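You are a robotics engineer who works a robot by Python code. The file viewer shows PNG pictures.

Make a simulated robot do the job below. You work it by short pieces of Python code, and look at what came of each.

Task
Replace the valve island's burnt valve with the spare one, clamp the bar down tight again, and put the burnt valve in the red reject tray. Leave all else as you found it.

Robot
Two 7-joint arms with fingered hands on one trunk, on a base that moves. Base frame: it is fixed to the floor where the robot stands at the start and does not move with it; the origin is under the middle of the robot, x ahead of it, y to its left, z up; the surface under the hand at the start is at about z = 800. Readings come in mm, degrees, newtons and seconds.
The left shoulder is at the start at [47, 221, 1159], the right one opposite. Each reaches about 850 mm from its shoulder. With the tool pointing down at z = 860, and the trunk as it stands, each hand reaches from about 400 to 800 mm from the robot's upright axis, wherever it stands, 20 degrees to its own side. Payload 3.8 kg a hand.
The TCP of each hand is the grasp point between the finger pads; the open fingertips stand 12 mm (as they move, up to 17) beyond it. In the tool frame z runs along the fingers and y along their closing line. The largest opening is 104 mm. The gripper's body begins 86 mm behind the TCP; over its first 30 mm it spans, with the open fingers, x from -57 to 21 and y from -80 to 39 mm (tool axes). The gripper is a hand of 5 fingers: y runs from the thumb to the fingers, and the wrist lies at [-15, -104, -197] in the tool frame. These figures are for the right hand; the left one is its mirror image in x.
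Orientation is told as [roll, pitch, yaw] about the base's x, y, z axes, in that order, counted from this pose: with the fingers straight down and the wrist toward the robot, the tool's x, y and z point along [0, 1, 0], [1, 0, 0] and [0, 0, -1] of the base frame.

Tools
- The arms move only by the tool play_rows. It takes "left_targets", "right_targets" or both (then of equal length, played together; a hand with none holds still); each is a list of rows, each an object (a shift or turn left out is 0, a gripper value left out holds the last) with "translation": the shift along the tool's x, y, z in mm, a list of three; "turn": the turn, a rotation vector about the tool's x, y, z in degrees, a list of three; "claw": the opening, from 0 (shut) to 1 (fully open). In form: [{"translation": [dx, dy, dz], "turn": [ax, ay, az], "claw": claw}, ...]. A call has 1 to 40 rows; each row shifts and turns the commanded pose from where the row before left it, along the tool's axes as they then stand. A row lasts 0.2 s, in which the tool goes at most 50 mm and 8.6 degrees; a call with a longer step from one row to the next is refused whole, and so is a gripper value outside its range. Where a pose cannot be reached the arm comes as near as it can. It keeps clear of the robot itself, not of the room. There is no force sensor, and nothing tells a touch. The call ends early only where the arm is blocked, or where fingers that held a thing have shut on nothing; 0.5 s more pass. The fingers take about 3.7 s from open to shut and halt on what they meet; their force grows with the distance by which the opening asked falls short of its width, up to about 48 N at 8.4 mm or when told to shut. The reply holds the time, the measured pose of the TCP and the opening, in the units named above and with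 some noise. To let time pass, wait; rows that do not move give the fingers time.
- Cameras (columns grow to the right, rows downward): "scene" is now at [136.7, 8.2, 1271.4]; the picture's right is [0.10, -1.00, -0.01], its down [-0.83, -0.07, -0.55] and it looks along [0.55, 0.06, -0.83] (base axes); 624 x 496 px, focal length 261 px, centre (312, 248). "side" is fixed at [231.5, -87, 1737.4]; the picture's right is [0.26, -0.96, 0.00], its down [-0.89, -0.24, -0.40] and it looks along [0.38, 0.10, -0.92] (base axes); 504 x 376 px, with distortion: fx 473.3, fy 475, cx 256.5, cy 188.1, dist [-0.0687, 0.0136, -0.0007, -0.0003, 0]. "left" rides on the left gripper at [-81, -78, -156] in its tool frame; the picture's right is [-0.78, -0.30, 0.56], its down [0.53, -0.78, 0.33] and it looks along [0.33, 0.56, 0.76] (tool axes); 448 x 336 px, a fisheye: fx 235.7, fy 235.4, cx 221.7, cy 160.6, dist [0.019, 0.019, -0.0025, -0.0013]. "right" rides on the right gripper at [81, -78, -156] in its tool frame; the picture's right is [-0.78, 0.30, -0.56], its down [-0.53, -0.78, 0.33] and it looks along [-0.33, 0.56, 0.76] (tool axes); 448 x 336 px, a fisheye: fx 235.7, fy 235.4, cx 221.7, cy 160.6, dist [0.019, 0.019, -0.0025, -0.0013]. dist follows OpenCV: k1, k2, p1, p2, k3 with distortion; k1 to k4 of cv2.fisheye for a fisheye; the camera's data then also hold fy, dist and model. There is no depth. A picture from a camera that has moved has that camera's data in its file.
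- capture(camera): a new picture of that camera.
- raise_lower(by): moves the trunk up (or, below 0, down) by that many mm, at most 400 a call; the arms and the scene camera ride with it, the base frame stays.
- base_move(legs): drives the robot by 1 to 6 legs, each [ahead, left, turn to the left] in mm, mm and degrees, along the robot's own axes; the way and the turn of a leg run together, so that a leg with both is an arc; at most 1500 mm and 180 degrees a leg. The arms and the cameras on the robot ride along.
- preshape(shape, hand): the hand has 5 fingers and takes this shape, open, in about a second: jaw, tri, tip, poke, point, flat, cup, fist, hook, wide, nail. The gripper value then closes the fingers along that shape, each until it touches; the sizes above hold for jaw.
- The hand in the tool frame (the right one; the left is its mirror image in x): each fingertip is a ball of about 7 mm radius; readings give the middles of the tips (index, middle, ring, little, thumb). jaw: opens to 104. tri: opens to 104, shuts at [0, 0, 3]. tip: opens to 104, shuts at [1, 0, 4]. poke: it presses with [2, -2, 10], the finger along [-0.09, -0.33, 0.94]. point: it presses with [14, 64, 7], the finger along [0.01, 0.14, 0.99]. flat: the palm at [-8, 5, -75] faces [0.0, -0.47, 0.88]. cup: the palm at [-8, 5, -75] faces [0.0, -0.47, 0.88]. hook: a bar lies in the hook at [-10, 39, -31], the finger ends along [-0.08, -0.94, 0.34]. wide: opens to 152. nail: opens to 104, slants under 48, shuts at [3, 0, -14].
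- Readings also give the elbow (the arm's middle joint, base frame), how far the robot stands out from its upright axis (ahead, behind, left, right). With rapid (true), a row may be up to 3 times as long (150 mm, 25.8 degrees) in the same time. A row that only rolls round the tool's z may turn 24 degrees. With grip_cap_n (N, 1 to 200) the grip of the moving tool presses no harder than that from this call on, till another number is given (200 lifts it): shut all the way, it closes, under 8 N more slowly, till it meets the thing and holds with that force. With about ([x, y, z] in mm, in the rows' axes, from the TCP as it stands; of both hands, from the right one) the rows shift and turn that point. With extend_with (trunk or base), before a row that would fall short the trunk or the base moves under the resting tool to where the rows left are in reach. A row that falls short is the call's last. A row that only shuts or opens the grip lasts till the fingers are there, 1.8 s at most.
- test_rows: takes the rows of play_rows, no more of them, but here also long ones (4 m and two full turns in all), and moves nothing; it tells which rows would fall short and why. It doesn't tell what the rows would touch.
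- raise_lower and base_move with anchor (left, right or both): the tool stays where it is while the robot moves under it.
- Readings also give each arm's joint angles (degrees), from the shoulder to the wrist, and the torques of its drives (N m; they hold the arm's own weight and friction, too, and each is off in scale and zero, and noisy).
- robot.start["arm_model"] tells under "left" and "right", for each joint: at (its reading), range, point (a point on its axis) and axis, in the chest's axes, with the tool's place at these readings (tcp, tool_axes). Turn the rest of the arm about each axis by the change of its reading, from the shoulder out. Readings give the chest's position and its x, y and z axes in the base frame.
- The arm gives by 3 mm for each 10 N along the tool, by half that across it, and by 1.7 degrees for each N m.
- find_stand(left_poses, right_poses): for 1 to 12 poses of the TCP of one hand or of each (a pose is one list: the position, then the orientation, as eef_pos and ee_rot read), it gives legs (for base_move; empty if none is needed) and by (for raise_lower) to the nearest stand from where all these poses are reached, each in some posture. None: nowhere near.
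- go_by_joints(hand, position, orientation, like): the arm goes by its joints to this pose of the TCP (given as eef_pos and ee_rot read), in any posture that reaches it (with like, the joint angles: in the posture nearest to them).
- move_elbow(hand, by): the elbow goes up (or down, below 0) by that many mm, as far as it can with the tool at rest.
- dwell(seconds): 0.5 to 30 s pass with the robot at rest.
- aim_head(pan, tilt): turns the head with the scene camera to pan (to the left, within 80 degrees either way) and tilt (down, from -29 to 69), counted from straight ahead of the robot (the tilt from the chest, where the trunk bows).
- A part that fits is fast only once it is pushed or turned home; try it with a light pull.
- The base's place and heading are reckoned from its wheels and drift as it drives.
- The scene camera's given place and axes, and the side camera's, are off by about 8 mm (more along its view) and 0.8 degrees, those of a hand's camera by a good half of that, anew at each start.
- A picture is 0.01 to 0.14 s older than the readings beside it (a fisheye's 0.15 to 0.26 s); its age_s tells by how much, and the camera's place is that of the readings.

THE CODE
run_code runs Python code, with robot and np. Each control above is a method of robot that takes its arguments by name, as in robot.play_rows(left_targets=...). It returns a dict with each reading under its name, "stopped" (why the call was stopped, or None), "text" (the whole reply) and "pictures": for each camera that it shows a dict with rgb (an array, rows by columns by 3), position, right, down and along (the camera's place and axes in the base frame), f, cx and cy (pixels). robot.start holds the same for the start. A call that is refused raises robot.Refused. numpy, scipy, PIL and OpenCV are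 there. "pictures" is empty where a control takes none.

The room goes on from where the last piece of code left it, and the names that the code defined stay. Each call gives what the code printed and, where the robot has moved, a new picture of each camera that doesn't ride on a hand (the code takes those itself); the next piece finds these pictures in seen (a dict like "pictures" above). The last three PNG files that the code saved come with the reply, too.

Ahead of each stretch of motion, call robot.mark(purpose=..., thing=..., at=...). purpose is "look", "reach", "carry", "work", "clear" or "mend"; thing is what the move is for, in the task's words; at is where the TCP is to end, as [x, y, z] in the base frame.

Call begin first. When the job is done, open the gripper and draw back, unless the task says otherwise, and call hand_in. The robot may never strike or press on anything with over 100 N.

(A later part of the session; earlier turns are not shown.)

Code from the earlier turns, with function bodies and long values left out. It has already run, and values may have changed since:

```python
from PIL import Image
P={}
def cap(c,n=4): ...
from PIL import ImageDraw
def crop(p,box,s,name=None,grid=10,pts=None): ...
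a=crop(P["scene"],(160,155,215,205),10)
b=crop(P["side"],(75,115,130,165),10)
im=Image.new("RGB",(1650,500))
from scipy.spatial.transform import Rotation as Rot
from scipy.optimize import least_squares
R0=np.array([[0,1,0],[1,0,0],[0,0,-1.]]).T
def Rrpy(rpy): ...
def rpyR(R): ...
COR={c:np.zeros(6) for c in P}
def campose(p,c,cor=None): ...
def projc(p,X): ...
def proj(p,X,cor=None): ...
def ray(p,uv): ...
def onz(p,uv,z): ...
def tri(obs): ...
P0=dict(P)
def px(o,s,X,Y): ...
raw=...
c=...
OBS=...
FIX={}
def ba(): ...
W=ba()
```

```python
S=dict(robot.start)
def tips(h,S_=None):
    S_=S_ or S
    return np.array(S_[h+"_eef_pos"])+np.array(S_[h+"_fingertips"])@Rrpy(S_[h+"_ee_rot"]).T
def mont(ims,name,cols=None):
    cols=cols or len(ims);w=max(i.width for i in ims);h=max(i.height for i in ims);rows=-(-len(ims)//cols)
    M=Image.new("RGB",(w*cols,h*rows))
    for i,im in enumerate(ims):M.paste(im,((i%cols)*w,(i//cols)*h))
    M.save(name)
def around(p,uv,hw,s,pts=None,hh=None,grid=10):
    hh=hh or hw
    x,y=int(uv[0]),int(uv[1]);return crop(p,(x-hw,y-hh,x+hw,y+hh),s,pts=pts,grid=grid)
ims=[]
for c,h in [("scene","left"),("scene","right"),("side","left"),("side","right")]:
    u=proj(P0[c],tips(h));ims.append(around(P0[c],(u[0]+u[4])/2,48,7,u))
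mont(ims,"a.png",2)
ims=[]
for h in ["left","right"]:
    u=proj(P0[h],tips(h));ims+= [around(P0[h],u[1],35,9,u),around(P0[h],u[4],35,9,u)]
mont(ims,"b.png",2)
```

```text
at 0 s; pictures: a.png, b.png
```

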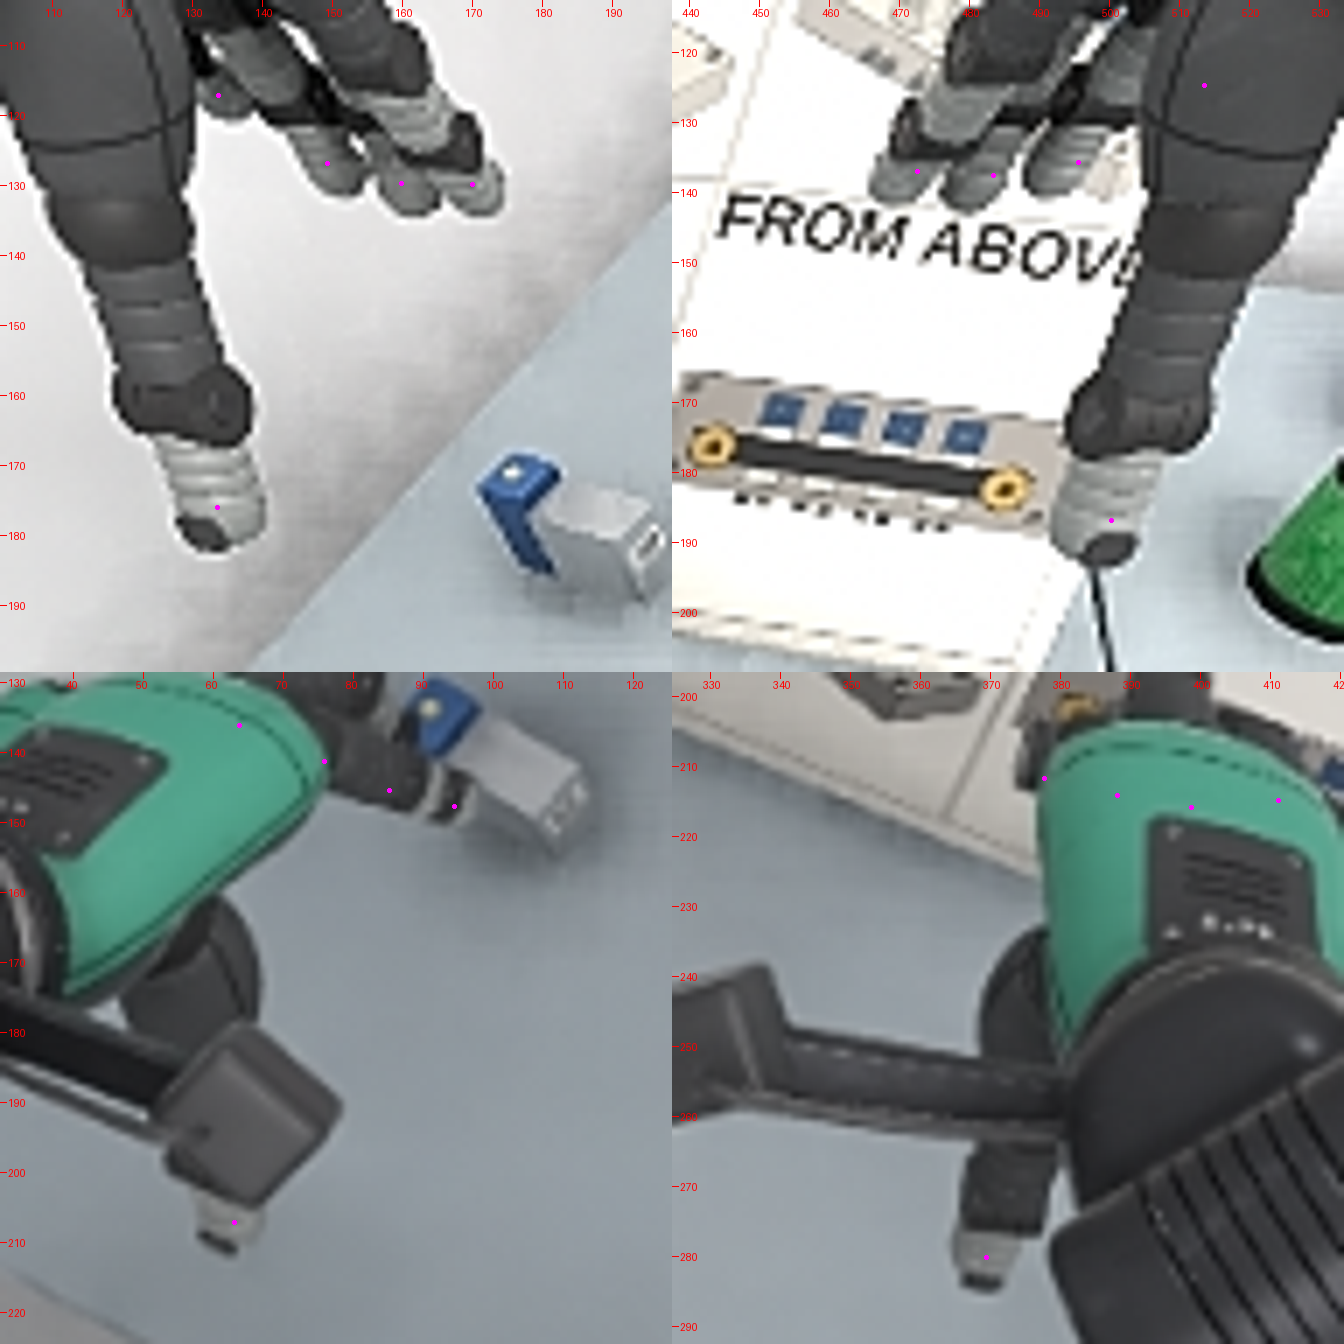

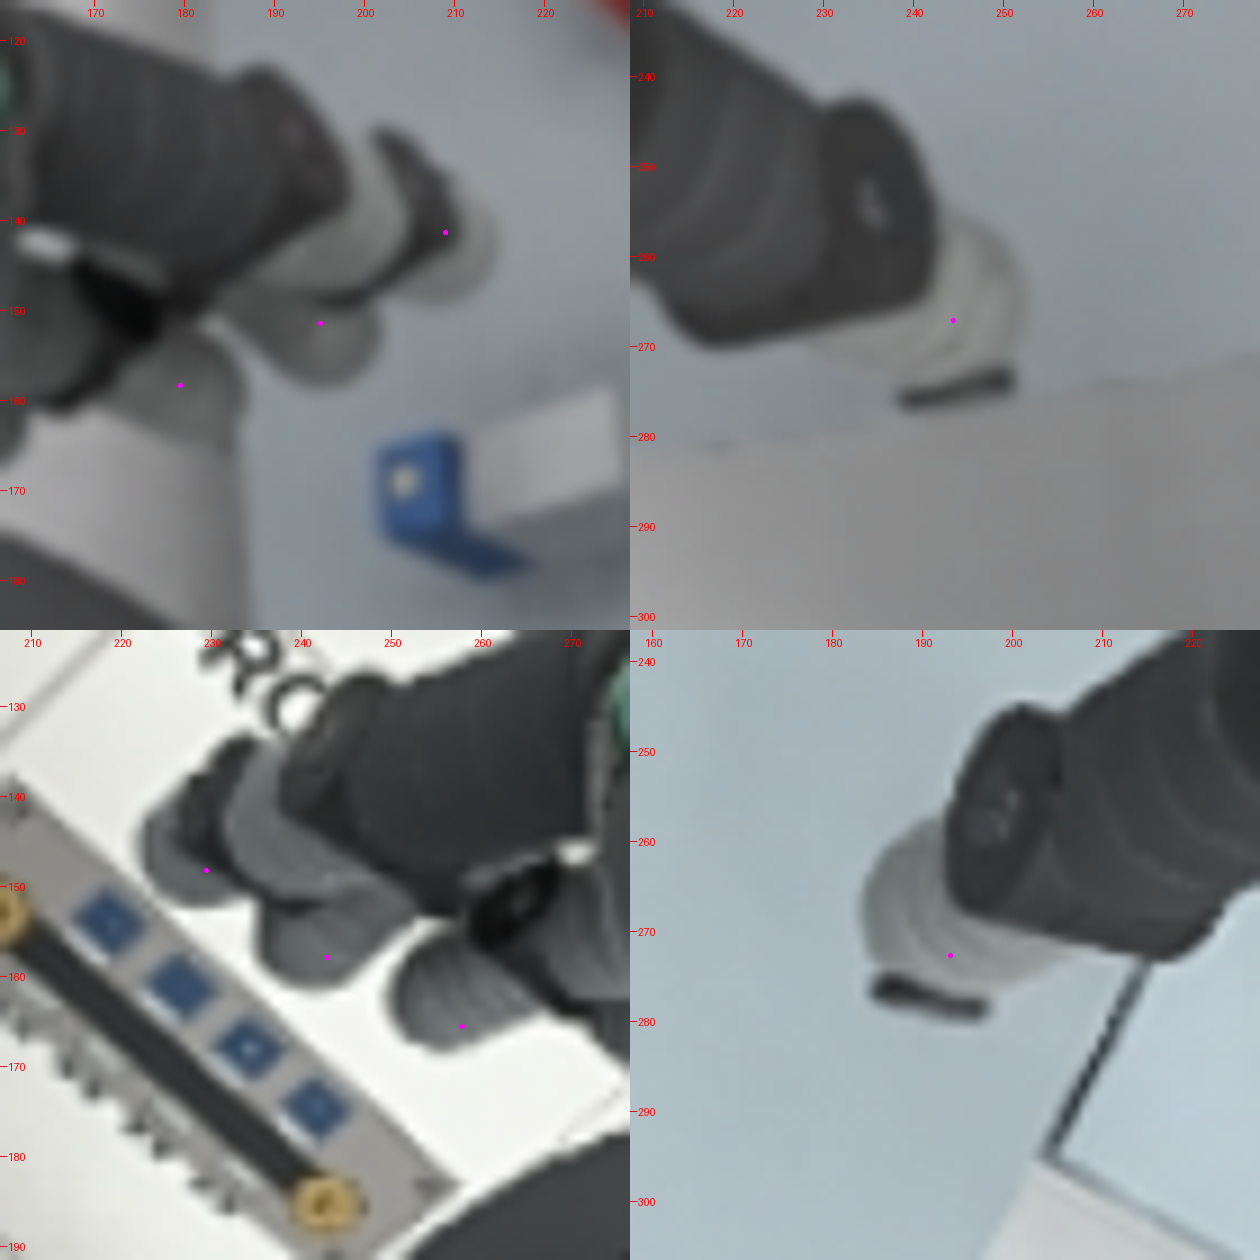

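```python
for h in ["left","right"]:
    for i,X in enumerate(tips(h)):FIX[f"t0{h}{i}"]=X
for c,h,d in [("left","left",{0:(207.5,142.2),1:(194.8,151.6),2:(179.8,158.3),4:(242,265)}),("right","right",{0:(229,145.3),1:(241.8,154.4),2:(256.7,161.3),4:(192.5,267.5)}),
 ("scene","left",{0:(169.8,129.8),1:(161,129.8),2:(150,127),4:(133.8,175.5)}),("scene","right",{0:(470.2,137.8),1:(480.5,138.2),2:(492.3,135.8),4:(498,186.5)}),("side","left",{4:(62.8,206.8)}),("side","right",{4:(369,279.5)})]:
    for i,uv in d.items():OBS.append((P0[c],f"t0{h}{i}",np.array(uv)))
W=ba()
for k,v in W.items():print(k,v)
U=(W["nL"]-W["nR"])+(W["l1"]-W["l4"])+(W["FL"]-W["FR"]);U[2]=0;U/=np.linalg.norm(U);V=np.array([U[1],-U[0],0]);C=(W["nL"]+W["nR"])/2;C[2]=0
print("yaw",np.degrees(np.arctan2(V[1],V[0])),C)
def loc(X):X=np.array(X)-C;return np.array([X@V,X@U,X[2]])
def glob(v,u,z):return C+v*V+u*U+np.array([0,0,z])
for k,v in W.items():print(k,loc(v))
o={c:(raw[c][0],raw[c][1]) for c in raw}
def T(**kw):
    X,r=tri([(P0[c],px(*o[c],*v)) for c,v in kw.items()]);return loc(X),np.abs(r).max().round(2)
print("coil3 FL",T(right=(308,462),left=(762,378),side=(658,366),scene=(722,288)))
print("coil3 FR",T(right=(372,523),left=(875,325),side=(744,404),scene=(820,305)))
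print("coil3 BR",T(right=(447,468),left=(825,255),side=(775,340)))
print("body3 top FL",T(right=(142,595),left=(885,570),side=(575,530)))
print("body3 top FR",T(right=(205,662),left=(1003,518),side=(662,570)))
print("body3 bot FL",T(left=(885,662),scene=(668,528)))
print("bar top FR",T(right=(518,895),side=(995,660),scene=(1135,458)))
print("bar top BR",T(right=(598,818),side=(1032,578)))
print("stud L foot",T(left=(338,805),scene=(279,392),side=(237,332)))
print("stud R foot",T(left=(1205,415),scene=(1058,545),side=(952,662),right=(503,912)))
z=W["nR"][2]
print("nut dia",np.linalg.norm(onz(P0["right"],px((0,25),8,424,755),z)-onz(P0["right"],px((0,25),8,587,750),z)))
print("tray",[tri([(P0["scene"],a),(P0["side"],b),(P0["left"],c)])[0] for a,b,c in [((218,148),(140,105),(223,106)),((272,156),(200,131),(290,79)),((283,135),(220,95),(272,49)),((235,128),(164,72),(216,79))]])
sp=[tri([(P0["scene"],a),(P0["side"],b),(P0["left"],c)])[0] for a,b,c in [((191,180.7),(106.6,148.5),(228.8,169.2)),((195.7,175.5),(112.3,141.5),(227.5,158.3)),((177,175),(91.3,139.5),(209.5,174.3)),((182.3,170),(97.5,132.8),(209,163))]]
print(sp)
```

```text
scene [-1.87 -1.4  12.27  0.4   0.34  0.93]
side [ 2.24 -1.73 -3.43 -0.02  0.16  0.2 ]
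left [ 1.68  2.75 -4.23 -0.54  0.21 -0.36]
right [ 2.65  2.44 -3.64  0.    0.14  0.58]
rms 0.4555562277627768
BL [626.78 168.04 817.07]
BR [577.53 -76.46 821.48]
FL [553.86 181.58 822.2 ]
FR [507.95 -63.83 822.35]
bdBL [657.75  55.48 801.83]
l1 [595.05 105.13 862.4 ]
l2 [588.03  67.49 862.05]
l3 [580.88  30.28 861.88]
l4 [573.55  -7.63 862.06]
nL [573.29 144.74 879.61]
nR [539.14 -36.34 878.55]
sBL [612.62 161.1  824.18]
sBR [569.79 -65.74 823.75]
sFL [561.28 171.14 822.94]
sFR [519.36 -55.43 822.35]
sp [639.6  398.66 836.94]
yaw -10.664593879493237 [556.22  54.2    0.  ]
BL [ 48.28 124.93 817.07]
BR [  45.12 -124.46  821.48]
FL [-25.89 124.74 822.2 ]
FR [ -25.58 -124.93  822.35]
bdBL [ 99.55  20.05 801.83]
l1 [ 28.74  57.24 862.4 ]
l2 [ 28.8   18.95 862.05]
l3 [ 28.67 -18.94 861.88]
l4 [ 28.48 -57.55 862.06]
nL [  0.02  92.13 879.61]
nR [ -0.02 -92.13 878.55]
sBL [ 35.65 115.49 824.18]
sBR [  35.53 -115.36  823.75]
sFL [-16.66 115.86 822.94]
sFR [ -15.93 -114.56  822.35]
sp [ 18.19 353.94 836.94]
coil3 FL (array([ 21.26,  -7.89, 855.87]), np.float64(0.92))
coil3 FR (array([ 20.14, -30.06, 858.91]), np.float64(0.58))
coil3 BR (array([ 37.18, -29.89, 859.76]), np.float64(0.05))
body3 top FL (array([-19.07,  -7.81, 850.76]), np.float64(0.56))
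body3 top FR (array([-20.13, -29.89, 853.99]), np.float64(0.46))
body3 bot FL (array([-21.28,  -7.85, 826.24]), np.float64(0.19))
bar top FR (array([  -9.98, -106.27,  861.42]), np.float64(0.27))
bar top BR (array([   9.94, -105.72,  861.84]), np.float64(0.14))
stud L foot (array([ -1.54,  92.37, 822.76]), np.float64(0.38))
stud R foot (array([ -2.09, -93.04, 822.51]), np.float64(0.37))
nut dia 27.47672255031199
tray [array([730.5 , 310.93, 848.45]), array([708.82, 168.45, 833.18]), array([814.84, 154.58, 828.57]), array([840.29, 299.49, 832.44])]
[array([617.44, 355.81, 825.73]), array([637.63, 349.97, 826.43]), array([626.63, 393.12, 833.39]), array([646.46, 385.76, 834.65])]
at 0 s; pictures: none, as the robot has not moved
```

```python
CMD={h:[np.array(S[h+"_eef_pos"],float),Rrpy([0,0,0])] for h in ["left","right"]}
def mkrows(p,R,poses):
    rows=[]
    for q in poses:
        p2,R2=np.array(q[0],float),q[1]
        row={"translation":(R.T@(p2-p)).tolist(),"turn":np.degrees(Rot.from_matrix(R.T@R2).as_rotvec()).tolist()}
        if len(q)>2 and q[2] is not None:row["claw"]=float(q[2])
        rows.append(row);p,R=p2,R2
    return rows
def Ry(y):return Rrpy([0,0,y])
def test(h,poses):
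    r=robot.test_rows(**{h+"_targets":mkrows(*CMD[h],poses)});return r["text"]
nL=glob(0,92,875);nR=glob(0,-92,875)
for h,n in [("left",nL),("right",nR)]:
    for sg in [1,-1]:
        print(h,sg,test(h,[(n,Ry(sg*a)) for a in range(0,260,15)]))
print(test("left",[((632,372,900),Ry(74)),((632,372,822),Ry(74))]))
print(test("left",[(glob(8,-19,920),Ry(-10.7)),(glob(8,-19,848),Ry(-10.7)),(glob(8,-19,920),Ry(-10.7)),((765,235,900),Ry(-10)),((765,235,825),Ry(-10))]))
```

```text
left 1 left hand would fall short: row 11, 12, 13, 14, 15, 16, 17, 18 (row 11: joint 6 at its end (1 is at the shoulder); short by 2.0 mm and 8.0 degrees; another posture of the arm reaches the last pose; with extend_with the robot looks for a place from which the rows are in reach)
left fingertips at the last pose, as now bent (base frame): [[552.0, 90.0, 871.0], [568.0, 85.0, 870.0], [584.0, 79.0, 874.0], [599.0, 78.0, 893.0], [588.0, 202.0, 872.0]]
left -1 left hand would fall short: row 11, 12, 13, 14, 15, 16, 17, 18 (row 11: the arm is stretched; short by 1.0 mm and 8.0 degrees; another posture of the arm reaches the last pose; with extend_with the robot looks for a place from which the rows are in reach)
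left fingertips at the last pose, as now bent (base frame): [[563.0, 202.0, 871.0], [547.0, 199.0, 870.0], [530.0, 195.0, 874.0], [516.0, 188.0, 893.0], [588.0, 88.0, 872.0]]
right 1 right hand would fall short: row 5, 6, 7, 8, 9, 10, 11, 12, 13, 14, 15, 16, 17 (row 5: joint 7 at its end (1 is at the shoulder); short by 0.0 mm and 7.0 degrees; another posture of the arm reaches the last pose; with extend_with the robot looks for a place from which the rows are in reach)
right fingertips at the last pose, as now bent (base frame): [[530.0, -93.0, 873.0], [513.0, -90.0, 872.0], [497.0, -86.0, 876.0], [483.0, -80.0, 895.0], [554.0, 21.0, 874.0]]
right -1 right hand would fall short: row 11, 12, 13, 14, 15, 16 (row 11: joint 6 at its end (1 is at the shoulder); short by 2.0 mm and 15.0 degrees; another posture of the arm reaches the last pose; with extend_with the robot looks for a place from which the rows are in reach)
right fingertips at the last pose, as now bent (base frame): [[518.0, 19.0, 873.0], [534.0, 24.0, 872.0], [551.0, 28.0, 876.0], [566.0, 30.0, 895.0], [554.0, -93.0, 874.0]]
every row is in reach
left fingertips at the last pose, as now bent (base frame): [[653.0, 426.0, 818.0], [637.0, 432.0, 817.0], [621.0, 437.0, 821.0], [606.0, 439.0, 840.0], [615.0, 315.0, 819.0]]
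left hand would fall short: row 5 (row 5: the arm is stretched; short by 38.0 mm and 0.0 degrees; the last pose is in reach with the trunk moved by -150.0 mm; with extend_with the robot looks for a place from which the rows are in reach)
left fingertips at the last pose, as now bent (base frame): [[820.0, 219.0, 821.0], [824.0, 235.0, 820.0], [828.0, 252.0, 824.0], [828.0, 267.0, 843.0], [706.0, 245.0, 822.0]]
at 0 s; pictures: scene, side
```

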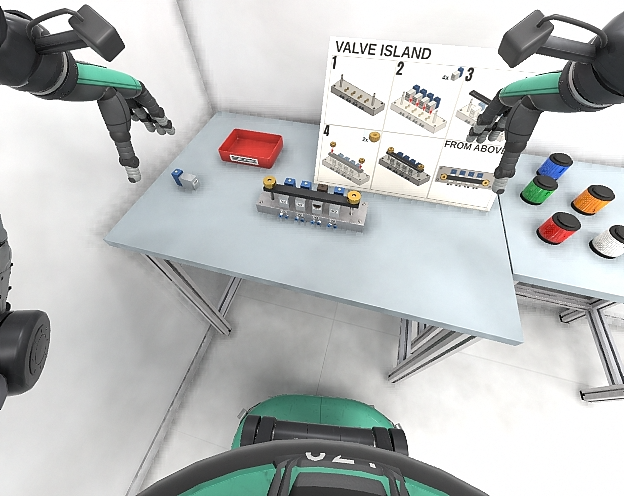

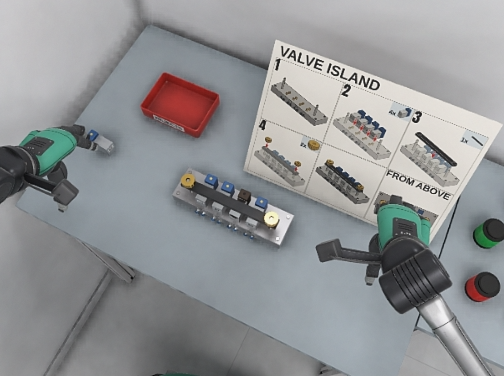

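```python
print("wall",loc(onz(P0["scene"],(130,490),0)),loc(onz(P0["scene"],(212,330),0)),"table",loc(onz(P0["scene"],(103,239),798)),loc(onz(P0["scene"],(522,342),798)))
from scipy.spatial.transform import Slerp
from scipy.ndimage import gaussian_filter1d
CL={"left":1.0,"right":1.0};LOG=[]
def upd(r):
    for k,v in r.items():
        if k!="pictures":S[k]=v
    LOG.append(dict(S,pictures=None,arm_model=None))
def show(h):
    print(h,"t",S["t"],"stop",S["stopped"],"pos",S[h+"_eef_pos"],"rot",S[h+"_ee_rot"],"err",np.array(S[h+"_eef_pos"])-CMD[h][0],"w",S[h+"_grip_width"])
    print("   tips",S[h+"_fingertips"],"\n   q",S[h+"_joint angles"],"tau",S[h+"_joint torques"],"elb",S[h+"_elbow"],"chest",S["chest position"])
def path(h,wps,v=40,w=8,smooth=0,start=None):
    # wps: (pos,R,claw); returns row poses with eased speed and rounded corners
    pts=[start or (CMD[h][0],CMD[h][1],CL[h])]
    for q in wps:pts.append((np.array(q[0],float),q[1],q[2] if len(q)>2 and q[2] is not None else pts[-1][2]))
    s=[0]
    for a,b in zip(pts,pts[1:]):s.append(s[-1]+max(np.linalg.norm(b[0]-a[0])/v,np.degrees(Rot.from_matrix(a[1].T@b[1]).magnitude())/w,1e-3))
    s=np.array(s);L=s[-1]
    n=int(np.ceil(L+1)) if L>1.5 else int(np.ceil(L))
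    st=np.ones(n)
    if L>1.5:st[0]=st[-1]=.5
    tt=np.clip(np.cumsum(st)/st.sum()*L,0,L)
    Pp=np.array([p[0] for p in pts]);f=lambda t:np.array([np.interp(t,s,Pp[:,i]) for i in range(3)]).T
    sl=Slerp(s,Rot.from_matrix([p[1] for p in pts]));out=[]
    for t in tt:
        m=min(smooth,t,L-t)
        out.append((f(np.linspace(t-m,t+m,11)).mean(0),sl(t).as_matrix(),np.interp(t,s,[p[2] for p in pts])))
    return out
def play(quiet=False,**kw):
    hs={h:kw.pop(h) for h in ["left","right"] if h in kw};n=max(len(v) for v in hs.values())
    for h in hs:hs[h]=hs[h]+[hs[h][-1]]*(n-len(hs[h]))
    args={}
    for h in hs:
        rows=mkrows(*CMD[h],hs[h]);c=CL[h]
        for r_ in rows:
            if "claw" in r_:
                if abs(r_["claw"]-c)<1e-9:del r_["claw"]
                else:c=r_["claw"]
        args[h+"_targets"]=rows
    r=robot.play_rows(**args,**kw);upd(r)
    for h in hs:
        CMD[h]=[np.array(hs[h][-1][0],float),hs[h][-1][1]];CL[h]=hs[h][-1][2]
        if not quiet or r["stopped"]:show(h)
    if r["stopped"] or "short" in r["text"]:print(r["text"])
    return r
def hold(h,c=None,n=1):return [(CMD[h][0],CMD[h][1],CL[h] if c is None else c)]*n
def snap(c,n=4):
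    p=cap(c,n);p["c"]=c;p["S"]=dict(S);return p
robot.mark(purpose="reach",thing="left thumb nut of the bar",at=nL.tolist())
upd(robot.preshape(shape="tri",hand="left"));show("left")
r=play(left=path("left",[(nL+[0,0,28],Ry(-120),.46)]))
print(r["text"])
A1=snap("left");A1s=snap("scene");A1d=snap("side")
crop(A1,(0,0,448,336),3,"a.png",grid=20,pts=proj(A1,np.r_[tips("left"),[W[k] for k in W]]))
```

```text
wall [-765.48  485.73    0.  ] [-163.93  469.02    0.  ] table [-190.12  430.19  798.  ] [-192.34 -426.58  798.  ]
left t 0.9 stop None pos [478.0, 293.9, 1015.8] rot [0.0, 0.0, 0.0] err [-0.1  0.1  0. ] w 101.8
   tips [[-8.0, 58.3, 2.6], [8.4, 58.9, 4.0], [25.2, -8.1, -48.8], [36.5, -7.5, -56.0], [0.0, -59.1, 1.9]] 
   q [33.8, 34.5, 3.1, 124.7, 36.9, -109.6, 17.7] tau [15.94, 7.52, 5.16, 3.57, -0.28, 0.66, 0.09] elb [178.8, 385.0, 954.0] chest [7.9, -0.3, 1164.1]
left t 4.7 stop None pos [572.9, 144.3, 900.8] rot [-0.2, -0.3, -119.7] err [-0.34 -0.31 -2.2 ] w 47.5
   tips [[-9.0, 32.5, 4.6], [8.9, 30.7, 4.7], [25.2, -6.7, -55.2], [36.3, -7.7, -61.7], [0.7, -30.9, 3.9]] 
   q [71.9, 15.3, -35.5, 45.6, 76.6, -109.1, -96.9] tau [25.1, 1.07, 5.5, 5.27, 0.72, -0.15, 0.1] elb [317.4, 280.7, 1057.3] chest [7.8, -0.3, 1164.6]
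t: 4.7
left_eef_pos: [572.9, 144.3, 900.8]
left_ee_rot: [-0.2, -0.3, -119.7]
left_grip_width: 47.5
left_shape: tri
left_fingertips: [[-9.0, 32.5, 4.6], [8.9, 30.7, 4.7], [25.2, -6.7, -55.2], [36.3, -7.7, -61.7], [0.7, -30.9, 3.9]]
left_joint angles: [71.9, 15.3, -35.5, 45.6, 76.6, -109.1, -96.9]
left_joint torques: [25.1, 1.07, 5.5, 5.27, 0.72, -0.15, 0.1]
left_elbow: [317.4, 280.7, 1057.3]
right_eef_pos: [493.4, -217.8, 1009.9]
right_ee_rot: [0.0, -0.1, 0.0]
right_grip_width: 103.5
right_shape: jaw
right_fingertips: [[6.4, 57.8, 3.3], [-11.3, 58.6, 4.4], [-28.0, 58.5, 0.4], [-43.2, 56.8, -19.5], [0.1, -58.9, 1.9]]
right_joint angles: [61.2, 59.8, -40.9, 123.8, -125.3, 90.0, -131.1]
right_joint torques: [10.22, 3.98, 7.12, 0.8, -0.59, -0.6, 0.04]
right_elbow: [192.8, -465.4, 1081.9]
left joints allow a turn about the tool's z of: [20.0, -170.0]
trunk travel left (down, up): [-236.0, 220.0]
robot x, y, heading: [-0.5, -0.5, 0.1]
stands out: [693.0, 316.0, 354.0, 542.0]
chest position: [7.8, -0.3, 1164.6]
chest axes: [[0.9918, 0.0001, -0.1278], [-0.0001, 1.0, -0.0001], [0.1278, 0.0001, 0.9918]]
head pan, tilt: [5.6, 49.0]
at 5 s; pictures: scene, side, a.png
```

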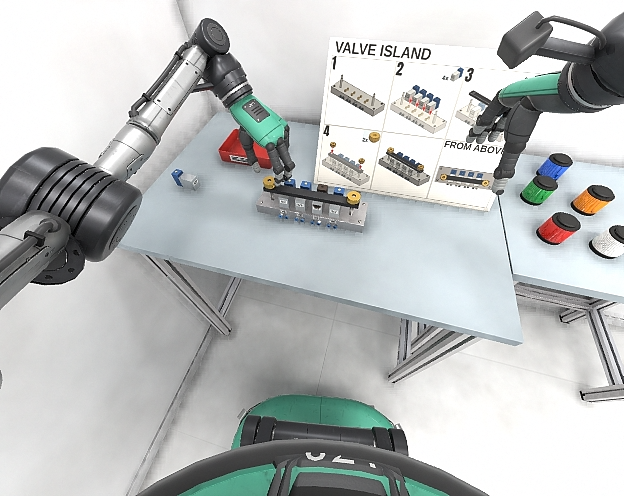

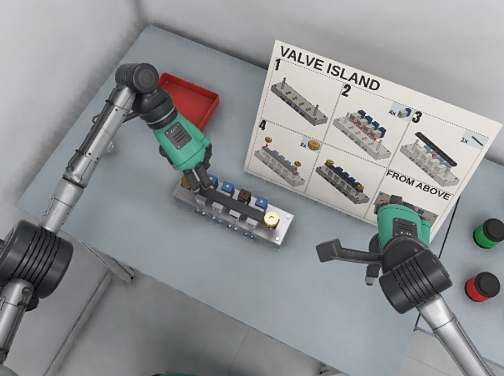

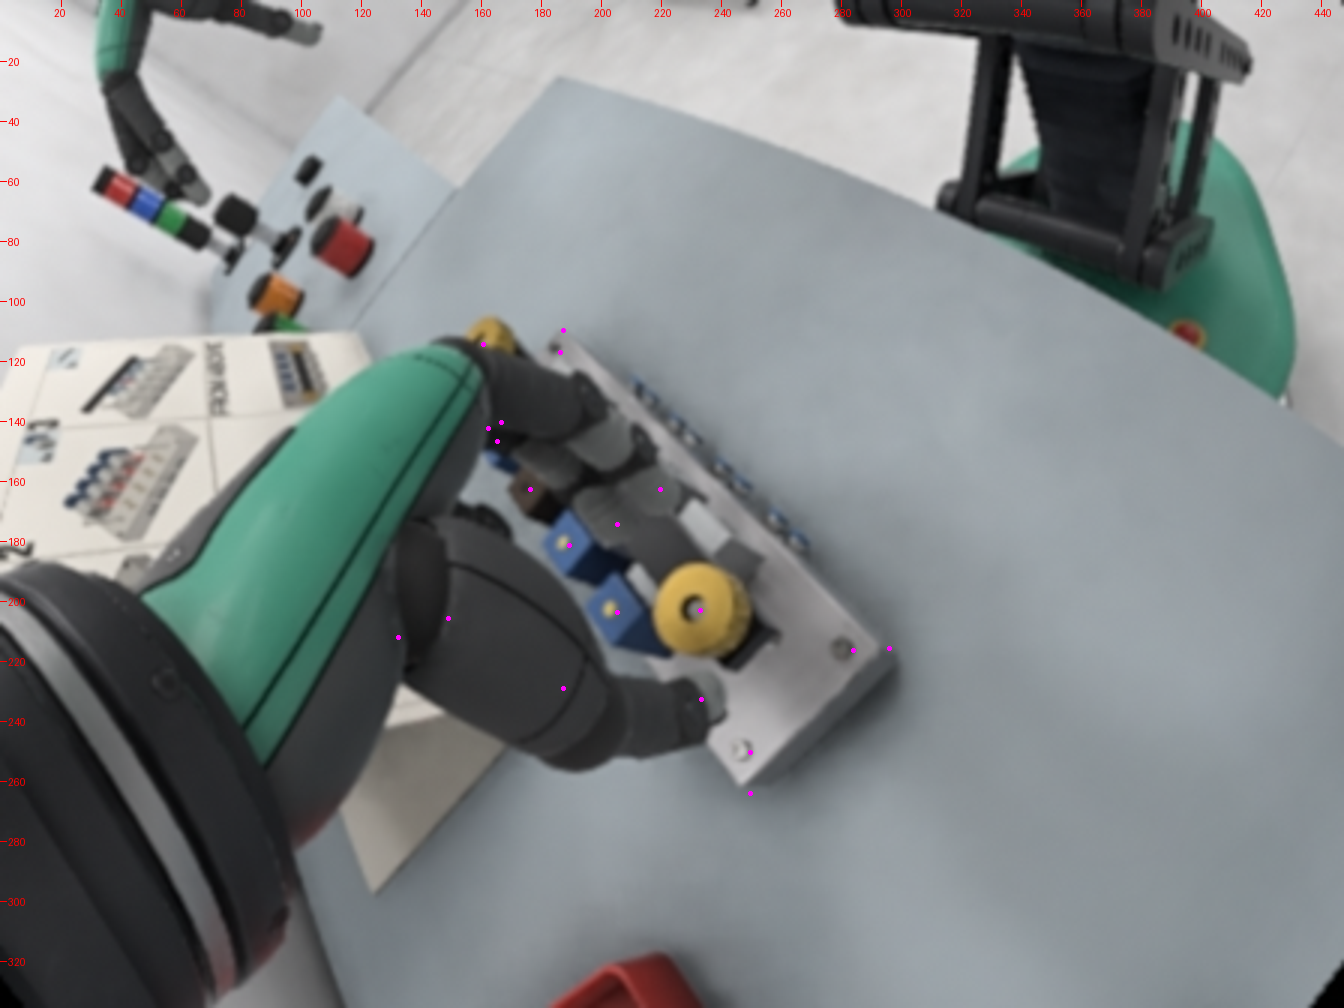

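```python
crop(A1,(145,100,305,270),8,"a.png")
crop(A1s,(240,140,330,220),10,"b.png",pts=proj(A1s,tips("left")))
print({k:v for k,v in A1.items() if k not in("rgb","S")})
```

```text
{'position': array([ 541.6,  251.8, 1056.1]), 'right': array([-0.53,  0.64, -0.56]), 'down': array([ 0.85,  0.41, -0.34]), 'along': array([ 0.01, -0.65, -0.76]), 'f': 235.7, 'cx': 221.7, 'cy': 160.6, 'fy': 235.4, 'dist': array([ 0.02,  0.02, -0.  , -0.  ]), 'model': 'fisheye', 'age_s': 0.224, 'r': {'stopped': None, 'text': 'taken', 'taken': ''}, 'c': 'left'}
at 5 s; pictures: a.png, b.png
```

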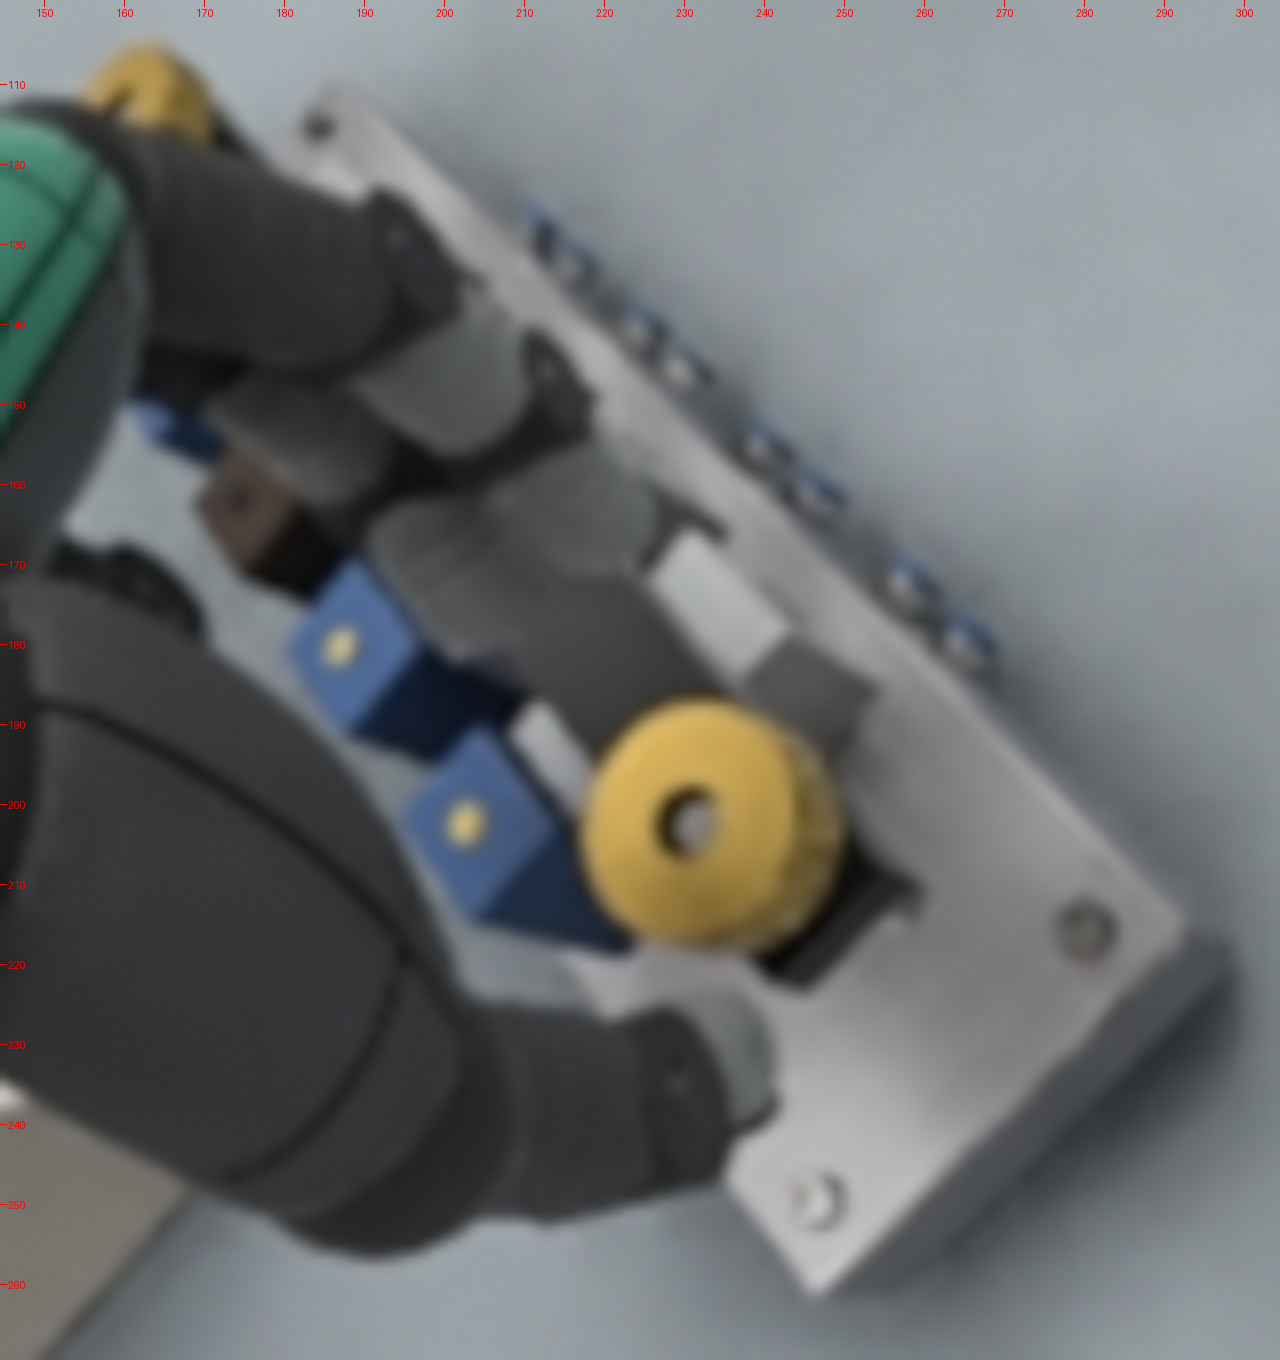

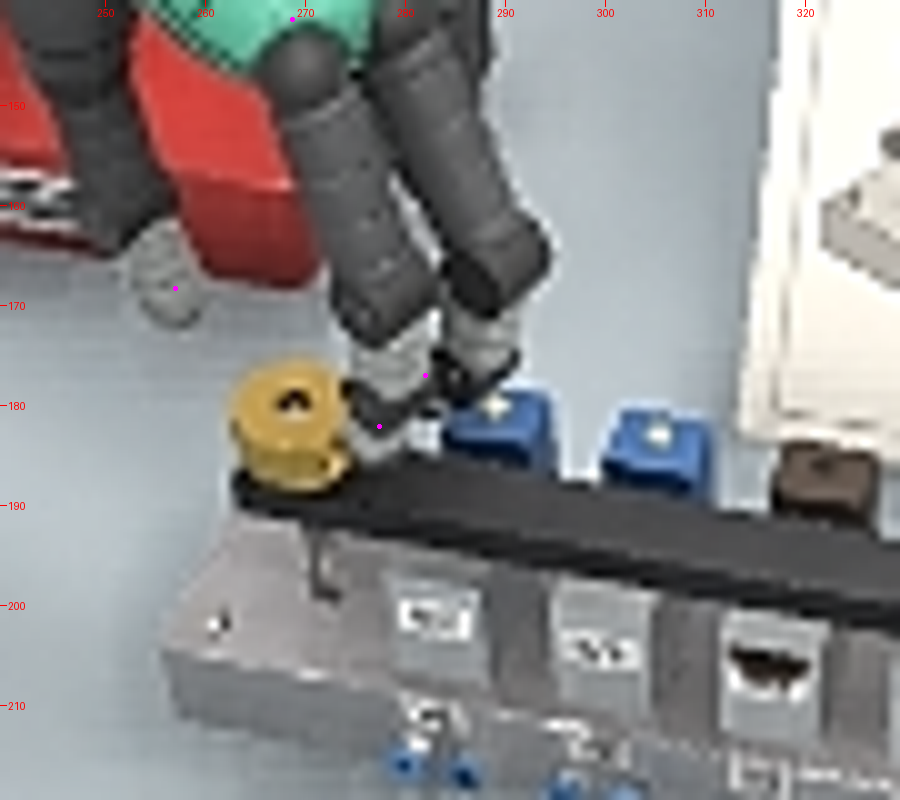

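```python
def addobs(p,o,s,**d):
    for k,v in d.items():OBS.append((p,k,px(o,s,*v)))
for i,X in enumerate(tips("left")):FIX[f"t1l{i}"]=X
addobs(A1,(145,100),8,nL=(688,823),l1=(465,823),l2=(340,648),l3=(238,500),sFL=(1085,930),sBL=(817,1199),sFR=(319,126),FL=(1187,922),BL=(815,1298),t1l0=(594,510),t1l1=(480,598),t1l4=(700,1060))
def ba(verbose=True):
    names=sorted({k for _,k,_ in OBS if k not in FIX});cams=list(COR)
    pics=[]
    for p,_,_ in OBS:
        if not any(p is q for q in pics):pics.append(p)
    by=[[(k,uv) for p,k,uv in OBS if p is q] for q in pics]
    X0=[W[n] if n in W else tri([(p,uv) for p,k,uv in OBS if k==n])[0] for n in names]
    sig={"scene":[5,5,8,.5,.5,.5],"side":[5,5,8,.5,.5,.5],"left":[2.7,2.7,4,.3,.3,.3],"right":[2.7,2.7,4,.3,.3,.3]}
    n0=24+6*len(pics)
    def f(v):
        cor={c:v[6*i:6*i+6] for i,c in enumerate(cams)};pc=v[24:n0].reshape(-1,6);X=dict(zip(names,v[n0:].reshape(-1,3)));X.update(FIX)
        r=[((proj(p,np.array([X[k] for k,_ in b]),cor[p["c"]]+d)-np.array([u for _,u in b]))/np.array([[1.2 if k in FIX else .9 if k in("FL","FR","BL","BR","bdBL") else .35] for k,_ in b])).ravel() for p,b,d in zip(pics,by,pc)]
        return np.concatenate(r+[cor[c]/sig[c] for c in cams]+[(pc/[.4,.4,.4,.08,.08,.08]).ravel()])
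    s=least_squares(f,np.r_[np.concatenate([COR[c] for c in cams]),np.zeros(6*len(pics)),np.ravel(X0)])
    for i,c in enumerate(cams):COR[c]=s.x[6*i:6*i+6];print(c,COR[c])
    print("rms",np.sqrt(np.mean(s.fun**2)),"max",np.abs(s.fun).max())
    if verbose:print(s.x[24:n0].reshape(-1,6))
    return dict(zip(names,s.x[n0:].reshape(-1,3)))
def frame():
    global U,V,C,YAW
    U=(W["nL"]-W["nR"])+(W["l1"]-W["l4"])+(W["sFL"]-W["sFR"]);U[2]=0;U/=np.linalg.norm(U);V=np.array([U[1],-U[0],0]);C=(W["nL"]+W["nR"])/2;C[2]=0
    YAW=np.degrees(np.arctan2(V[1],V[0]));print("yaw",YAW,C)
    for k,v in W.items():print(k,v,loc(v))
W=ba();frame()
```

```text
scene [-1.25  0.13 13.15  0.66  0.37  0.81]
side [ 2.41 -2.01 -2.75 -0.04  0.18  0.29]
left [ 2.12  2.8  -5.6  -0.4   0.28 -0.49]
right [ 2.58  2.38 -3.91 -0.01  0.14  0.66]
rms 0.46551899848103606 max 2.2043114212306465
[[-0.01  0.    0.03  0.02  0.01  0.02]
 [-0.18  0.06  0.05 -0.02 -0.03 -0.01]
 [ 0.06  0.05 -0.04 -0.    0.01  0.05]
 [ 0.02 -0.01 -0.01 -0.    0.    0.01]
 [ 0.23  0.   -0.1  -0.01  0.05 -0.02]]
yaw -10.877203430694967 [555.8   53.49   0.  ]
BL [624.75 166.46 821.76] [ 46.39 123.96 821.76]
BR [576.39 -76.76 824.72] [  44.8  -124.02  824.72]
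FL [553.48 180.23 824.39] [-26.2  124.03 824.39]
FR [507.38 -64.11 825.23] [ -25.37 -124.62  825.23]
bdBL [656.89  54.52 804.63] [ 99.08  20.09 804.63]
l1 [594.54 104.08 864.53] [ 28.49  57.   864.53]
l2 [587.59  66.58 864.15] [ 28.75  18.86 864.15]
l3 [580.43  29.49 864.07] [ 28.71 -18.92 864.07]
l4 [572.86  -8.28 864.54] [ 28.41 -57.44 864.54]
nL [573.1  143.81 880.77] [ -0.06  91.97 880.77]
nR [538.51 -36.84 881.01] [  0.06 -91.97 881.01]
sBL [612.26 159.87 826.39] [ 35.37 115.13 826.39]
sBR [568.76 -66.1  826.87] [  35.29 -114.99  826.87]
sFL [561.38 169.56 825.04] [-16.43 115.04 825.04]
sFR [518.   -55.95 826.8 ] [ -16.47 -114.6   826.8 ]
sp [639.9  397.54 837.7 ] [ 17.66 353.74 837.7 ]
at 5 s; pictures: none, as the robot has not moved
```

```python
nL=np.array([573.1,143.8,880.]);nR=np.array([538.5,-36.8,880.])
robot.mark(purpose="reach",thing="left thumb nut of the bar",at=nL.tolist())
r=play(left=path("left",[(nL,Ry(-120))],v=10))
r=play(left=hold("left",0.12,2),grip_cap_n=30)
A2=snap("left");A2s=snap("scene")
mont([crop(A2,(170,140,290,260),6),crop(A2s,(234,145,306,217),10,pts=proj(A2s,tips("left")))],"a.png")
```

```text
left t 5.8 stop None pos [573.4, 143.2, 878.2] rot [0.2, -0.1, -119.8] err [ 0.3 -0.6 -1.8] w 47.5
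   tips [[-9.0, 32.5, 4.6], [8.9, 30.7, 4.7], [25.2, -6.7, -55.2], [36.3, -7.7, -61.7], [0.7, -30.9, 3.9]] 
   q [70.6, 14.8, -35.9, 44.1, 75.6, -107.0, -99.1] tau [26.36, -0.09, 4.94, 4.94, 0.8, -0.18, 0.06] elb [315.2, 279.9, 1052.6] chest [7.8, -0.2, 1164.6]
left t 8.2 stop None pos [573.2, 143.0, 878.2] rot [0.1, -0.1, -119.9] err [ 0.1 -0.8 -1.8] w 17.3
   tips [[-8.8, 16.3, 4.5], [9.6, 14.9, 2.8], [25.4, -5.9, -65.3], [36.9, -6.2, -69.6], [1.1, -19.2, 3.1]] 
   q [70.5, 14.9, -35.9, 44.5, 75.6, -107.1, -98.9] tau [25.36, 0.36, 5.39, 5.59, 1.32, -0.62, 0.22] elb [311.3, 280.3, 1051.2] chest [8.3, -0.2, 1164.6]
at 8 s; pictures: scene, side, a.png
```

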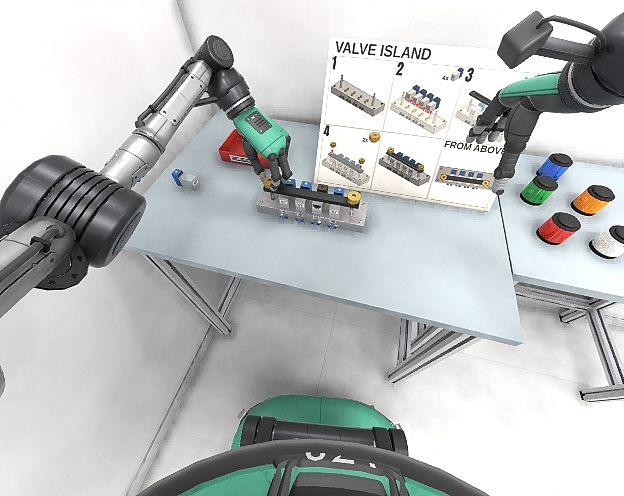

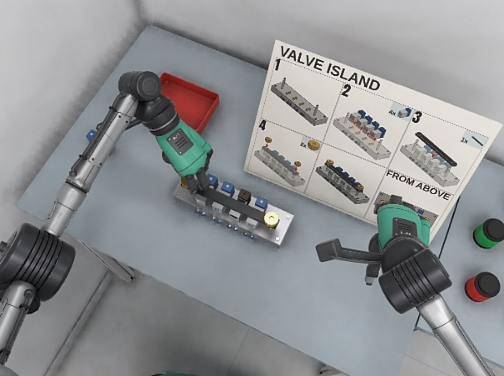

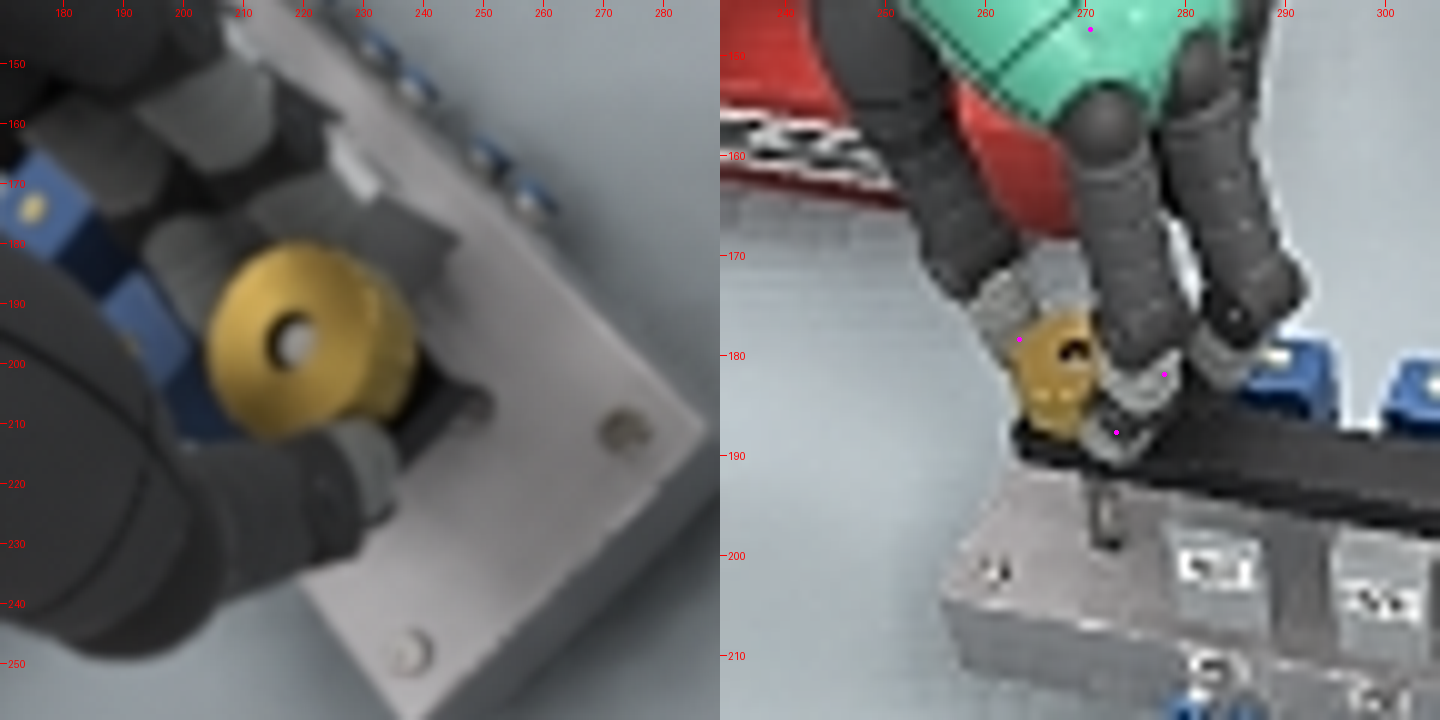

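```python
def circ(h):
    t=np.array(S[h+"_fingertips"])[[0,1,4]]
    A=np.c_[2*t[:,:2],np.ones(3)];s=np.linalg.solve(A,(t[:,:2]**2).sum(1));c=np.r_[s[:2],t[:,2].mean()]
    print("   grip centre tool",c,"r",np.sqrt(s[2]+s[0]**2+s[1]**2).round(2),"base",np.array(S[h+"_eef_pos"])+Rrpy(S[h+"_ee_rot"])@c)
def roll(h,y0,y1,p1=None,w=22,claw=None,p0=None):
    p0=CMD[h][0] if p0 is None else p0;p1=p0 if p1 is None else np.array(p1,float)
    n=int(np.ceil(abs(y1-y0)/w+1));st=np.ones(n);st[0]=st[-1]=.5;f=np.cumsum(st)/st.sum()
    return [(p0+(p1-p0)*a,Ry(y0+(y1-y0)*a),CL[h] if claw is None else claw) for a in f]
circ("left")
robot.mark(purpose="work",thing="unscrew the left thumb nut",at=nL.tolist())
r=play(left=roll("left",-120,0,w=15));circ("left")
A3=snap("left");A3s=snap("scene")
mont([crop(A3,(170,140,290,260),6,pts=proj(A3,[W[k] for k in W])),crop(A3s,(234,145,306,217),10,pts=proj(A3s,[W[k] for k in W]))],"a.png")
```

```text
grip centre tool [-0.83 -0.61  3.47] r 18.69 base [572.78 143.93 874.73]
left t 10.4 stop None pos [572.7, 145.5, 877.8] rot [-0.5, -0.1, 0.2] err [-0.4  1.7 -2.2] w 16.3
   tips [[-10.4, 16.3, 4.2], [9.2, 14.6, 2.0], [25.1, -4.5, -65.7], [36.9, -6.2, -69.6], [0.5, -17.8, 3.8]] 
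   q [39.0, 22.2, -27.7, 103.1, 17.1, -87.5, 30.6] tau [18.56, -2.03, 4.04, 6.57, 0.62, 0.8, 0.23] elb [212.1, 318.8, 940.4] chest [7.9, 0.1, 1164.6]
   grip centre tool [-1.92  0.22  3.33] r 18.18 base [572.93 143.55 874.48]
at 10 s; pictures: scene, side, a.png
```

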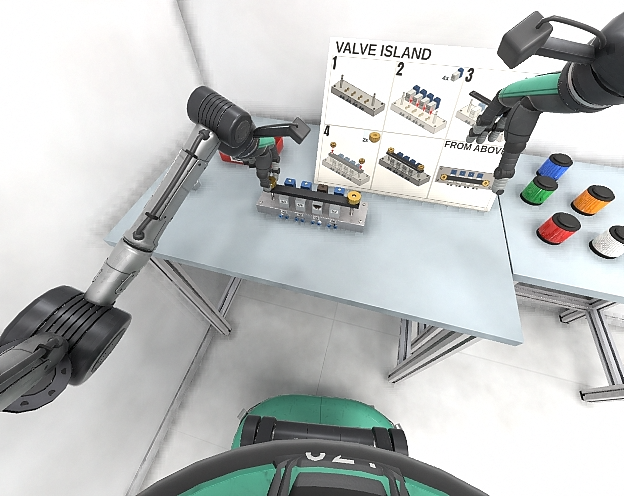

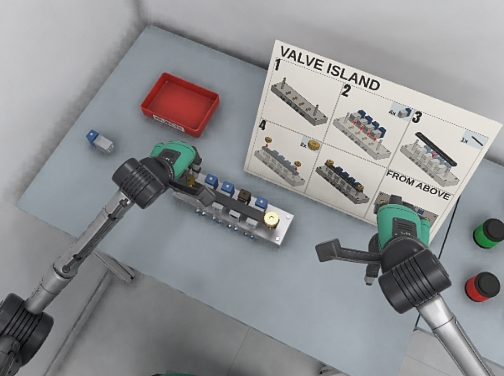

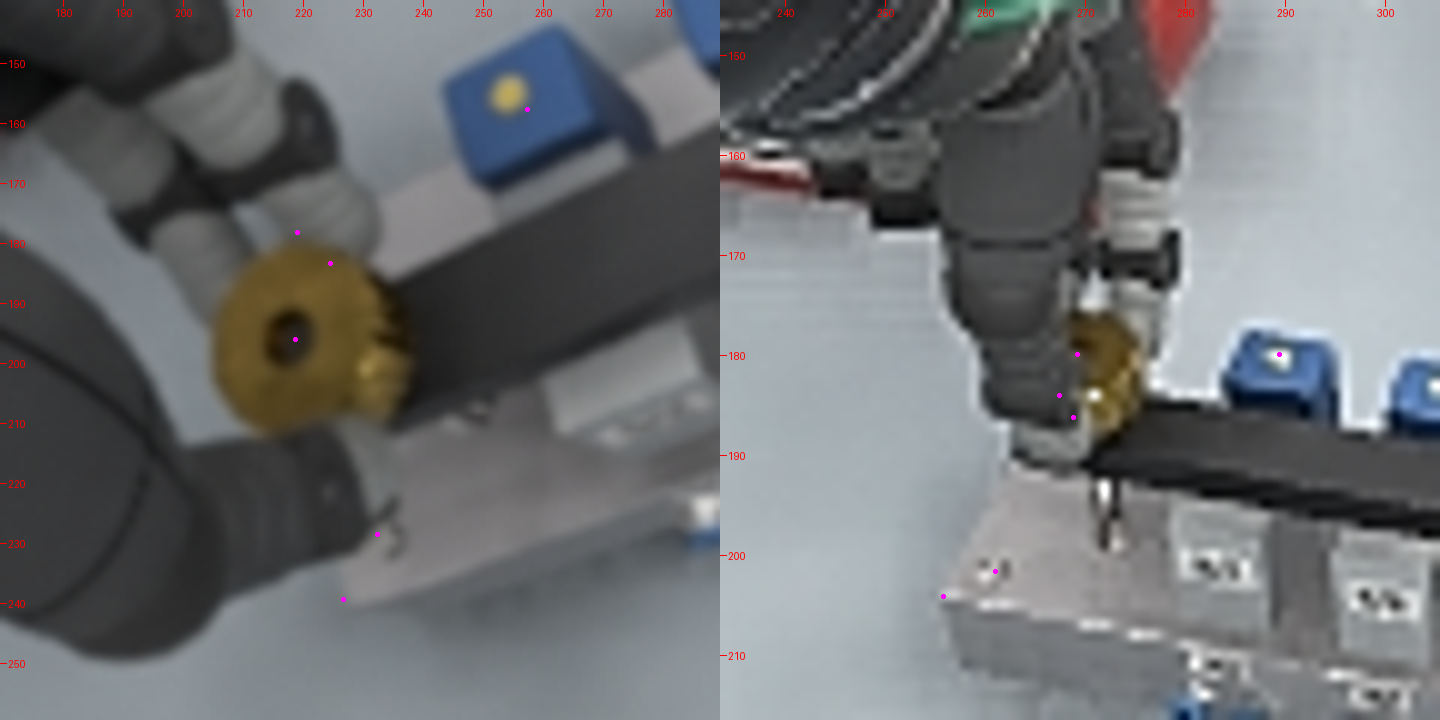

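```python
nL=np.array([572.9,143.7,880.])
r=play(left=roll("left",0,120,p1=nL+[0,0,1.5]));circ("left")
A4=snap("left");A4s=snap("scene")
crop(A3,(190,70,400,260),6,"a.png")
crop(A4,(130,100,340,336),6,"b.png",pts=proj(A4,[W[k] for k in W]))
```

```text
left t 14.2 stop None pos [571.8, 143.2, 879.3] rot [0.3, -0.1, 120.2] err [-1.1 -0.5 -2.2] w 16.5
   tips [[-8.2, 17.2, 4.6], [10.4, 15.1, 4.2], [25.1, -4.5, -65.7], [36.9, -6.2, -69.6], [-0.8, -18.3, 2.4]] 
   q [97.3, 5.0, -109.6, 44.5, 90.4, -110.7, 157.0] tau [27.14, -1.4, 7.0, -1.41, -0.51, -0.52, 0.1] elb [339.5, 218.1, 1148.0] chest [8.1, -0.3, 1163.6]
   grip centre tool [-0.7   0.24  3.73] r 18.54 base [572.26 143.76 875.56]
at 14 s; pictures: scene, side, a.png, b.png
```

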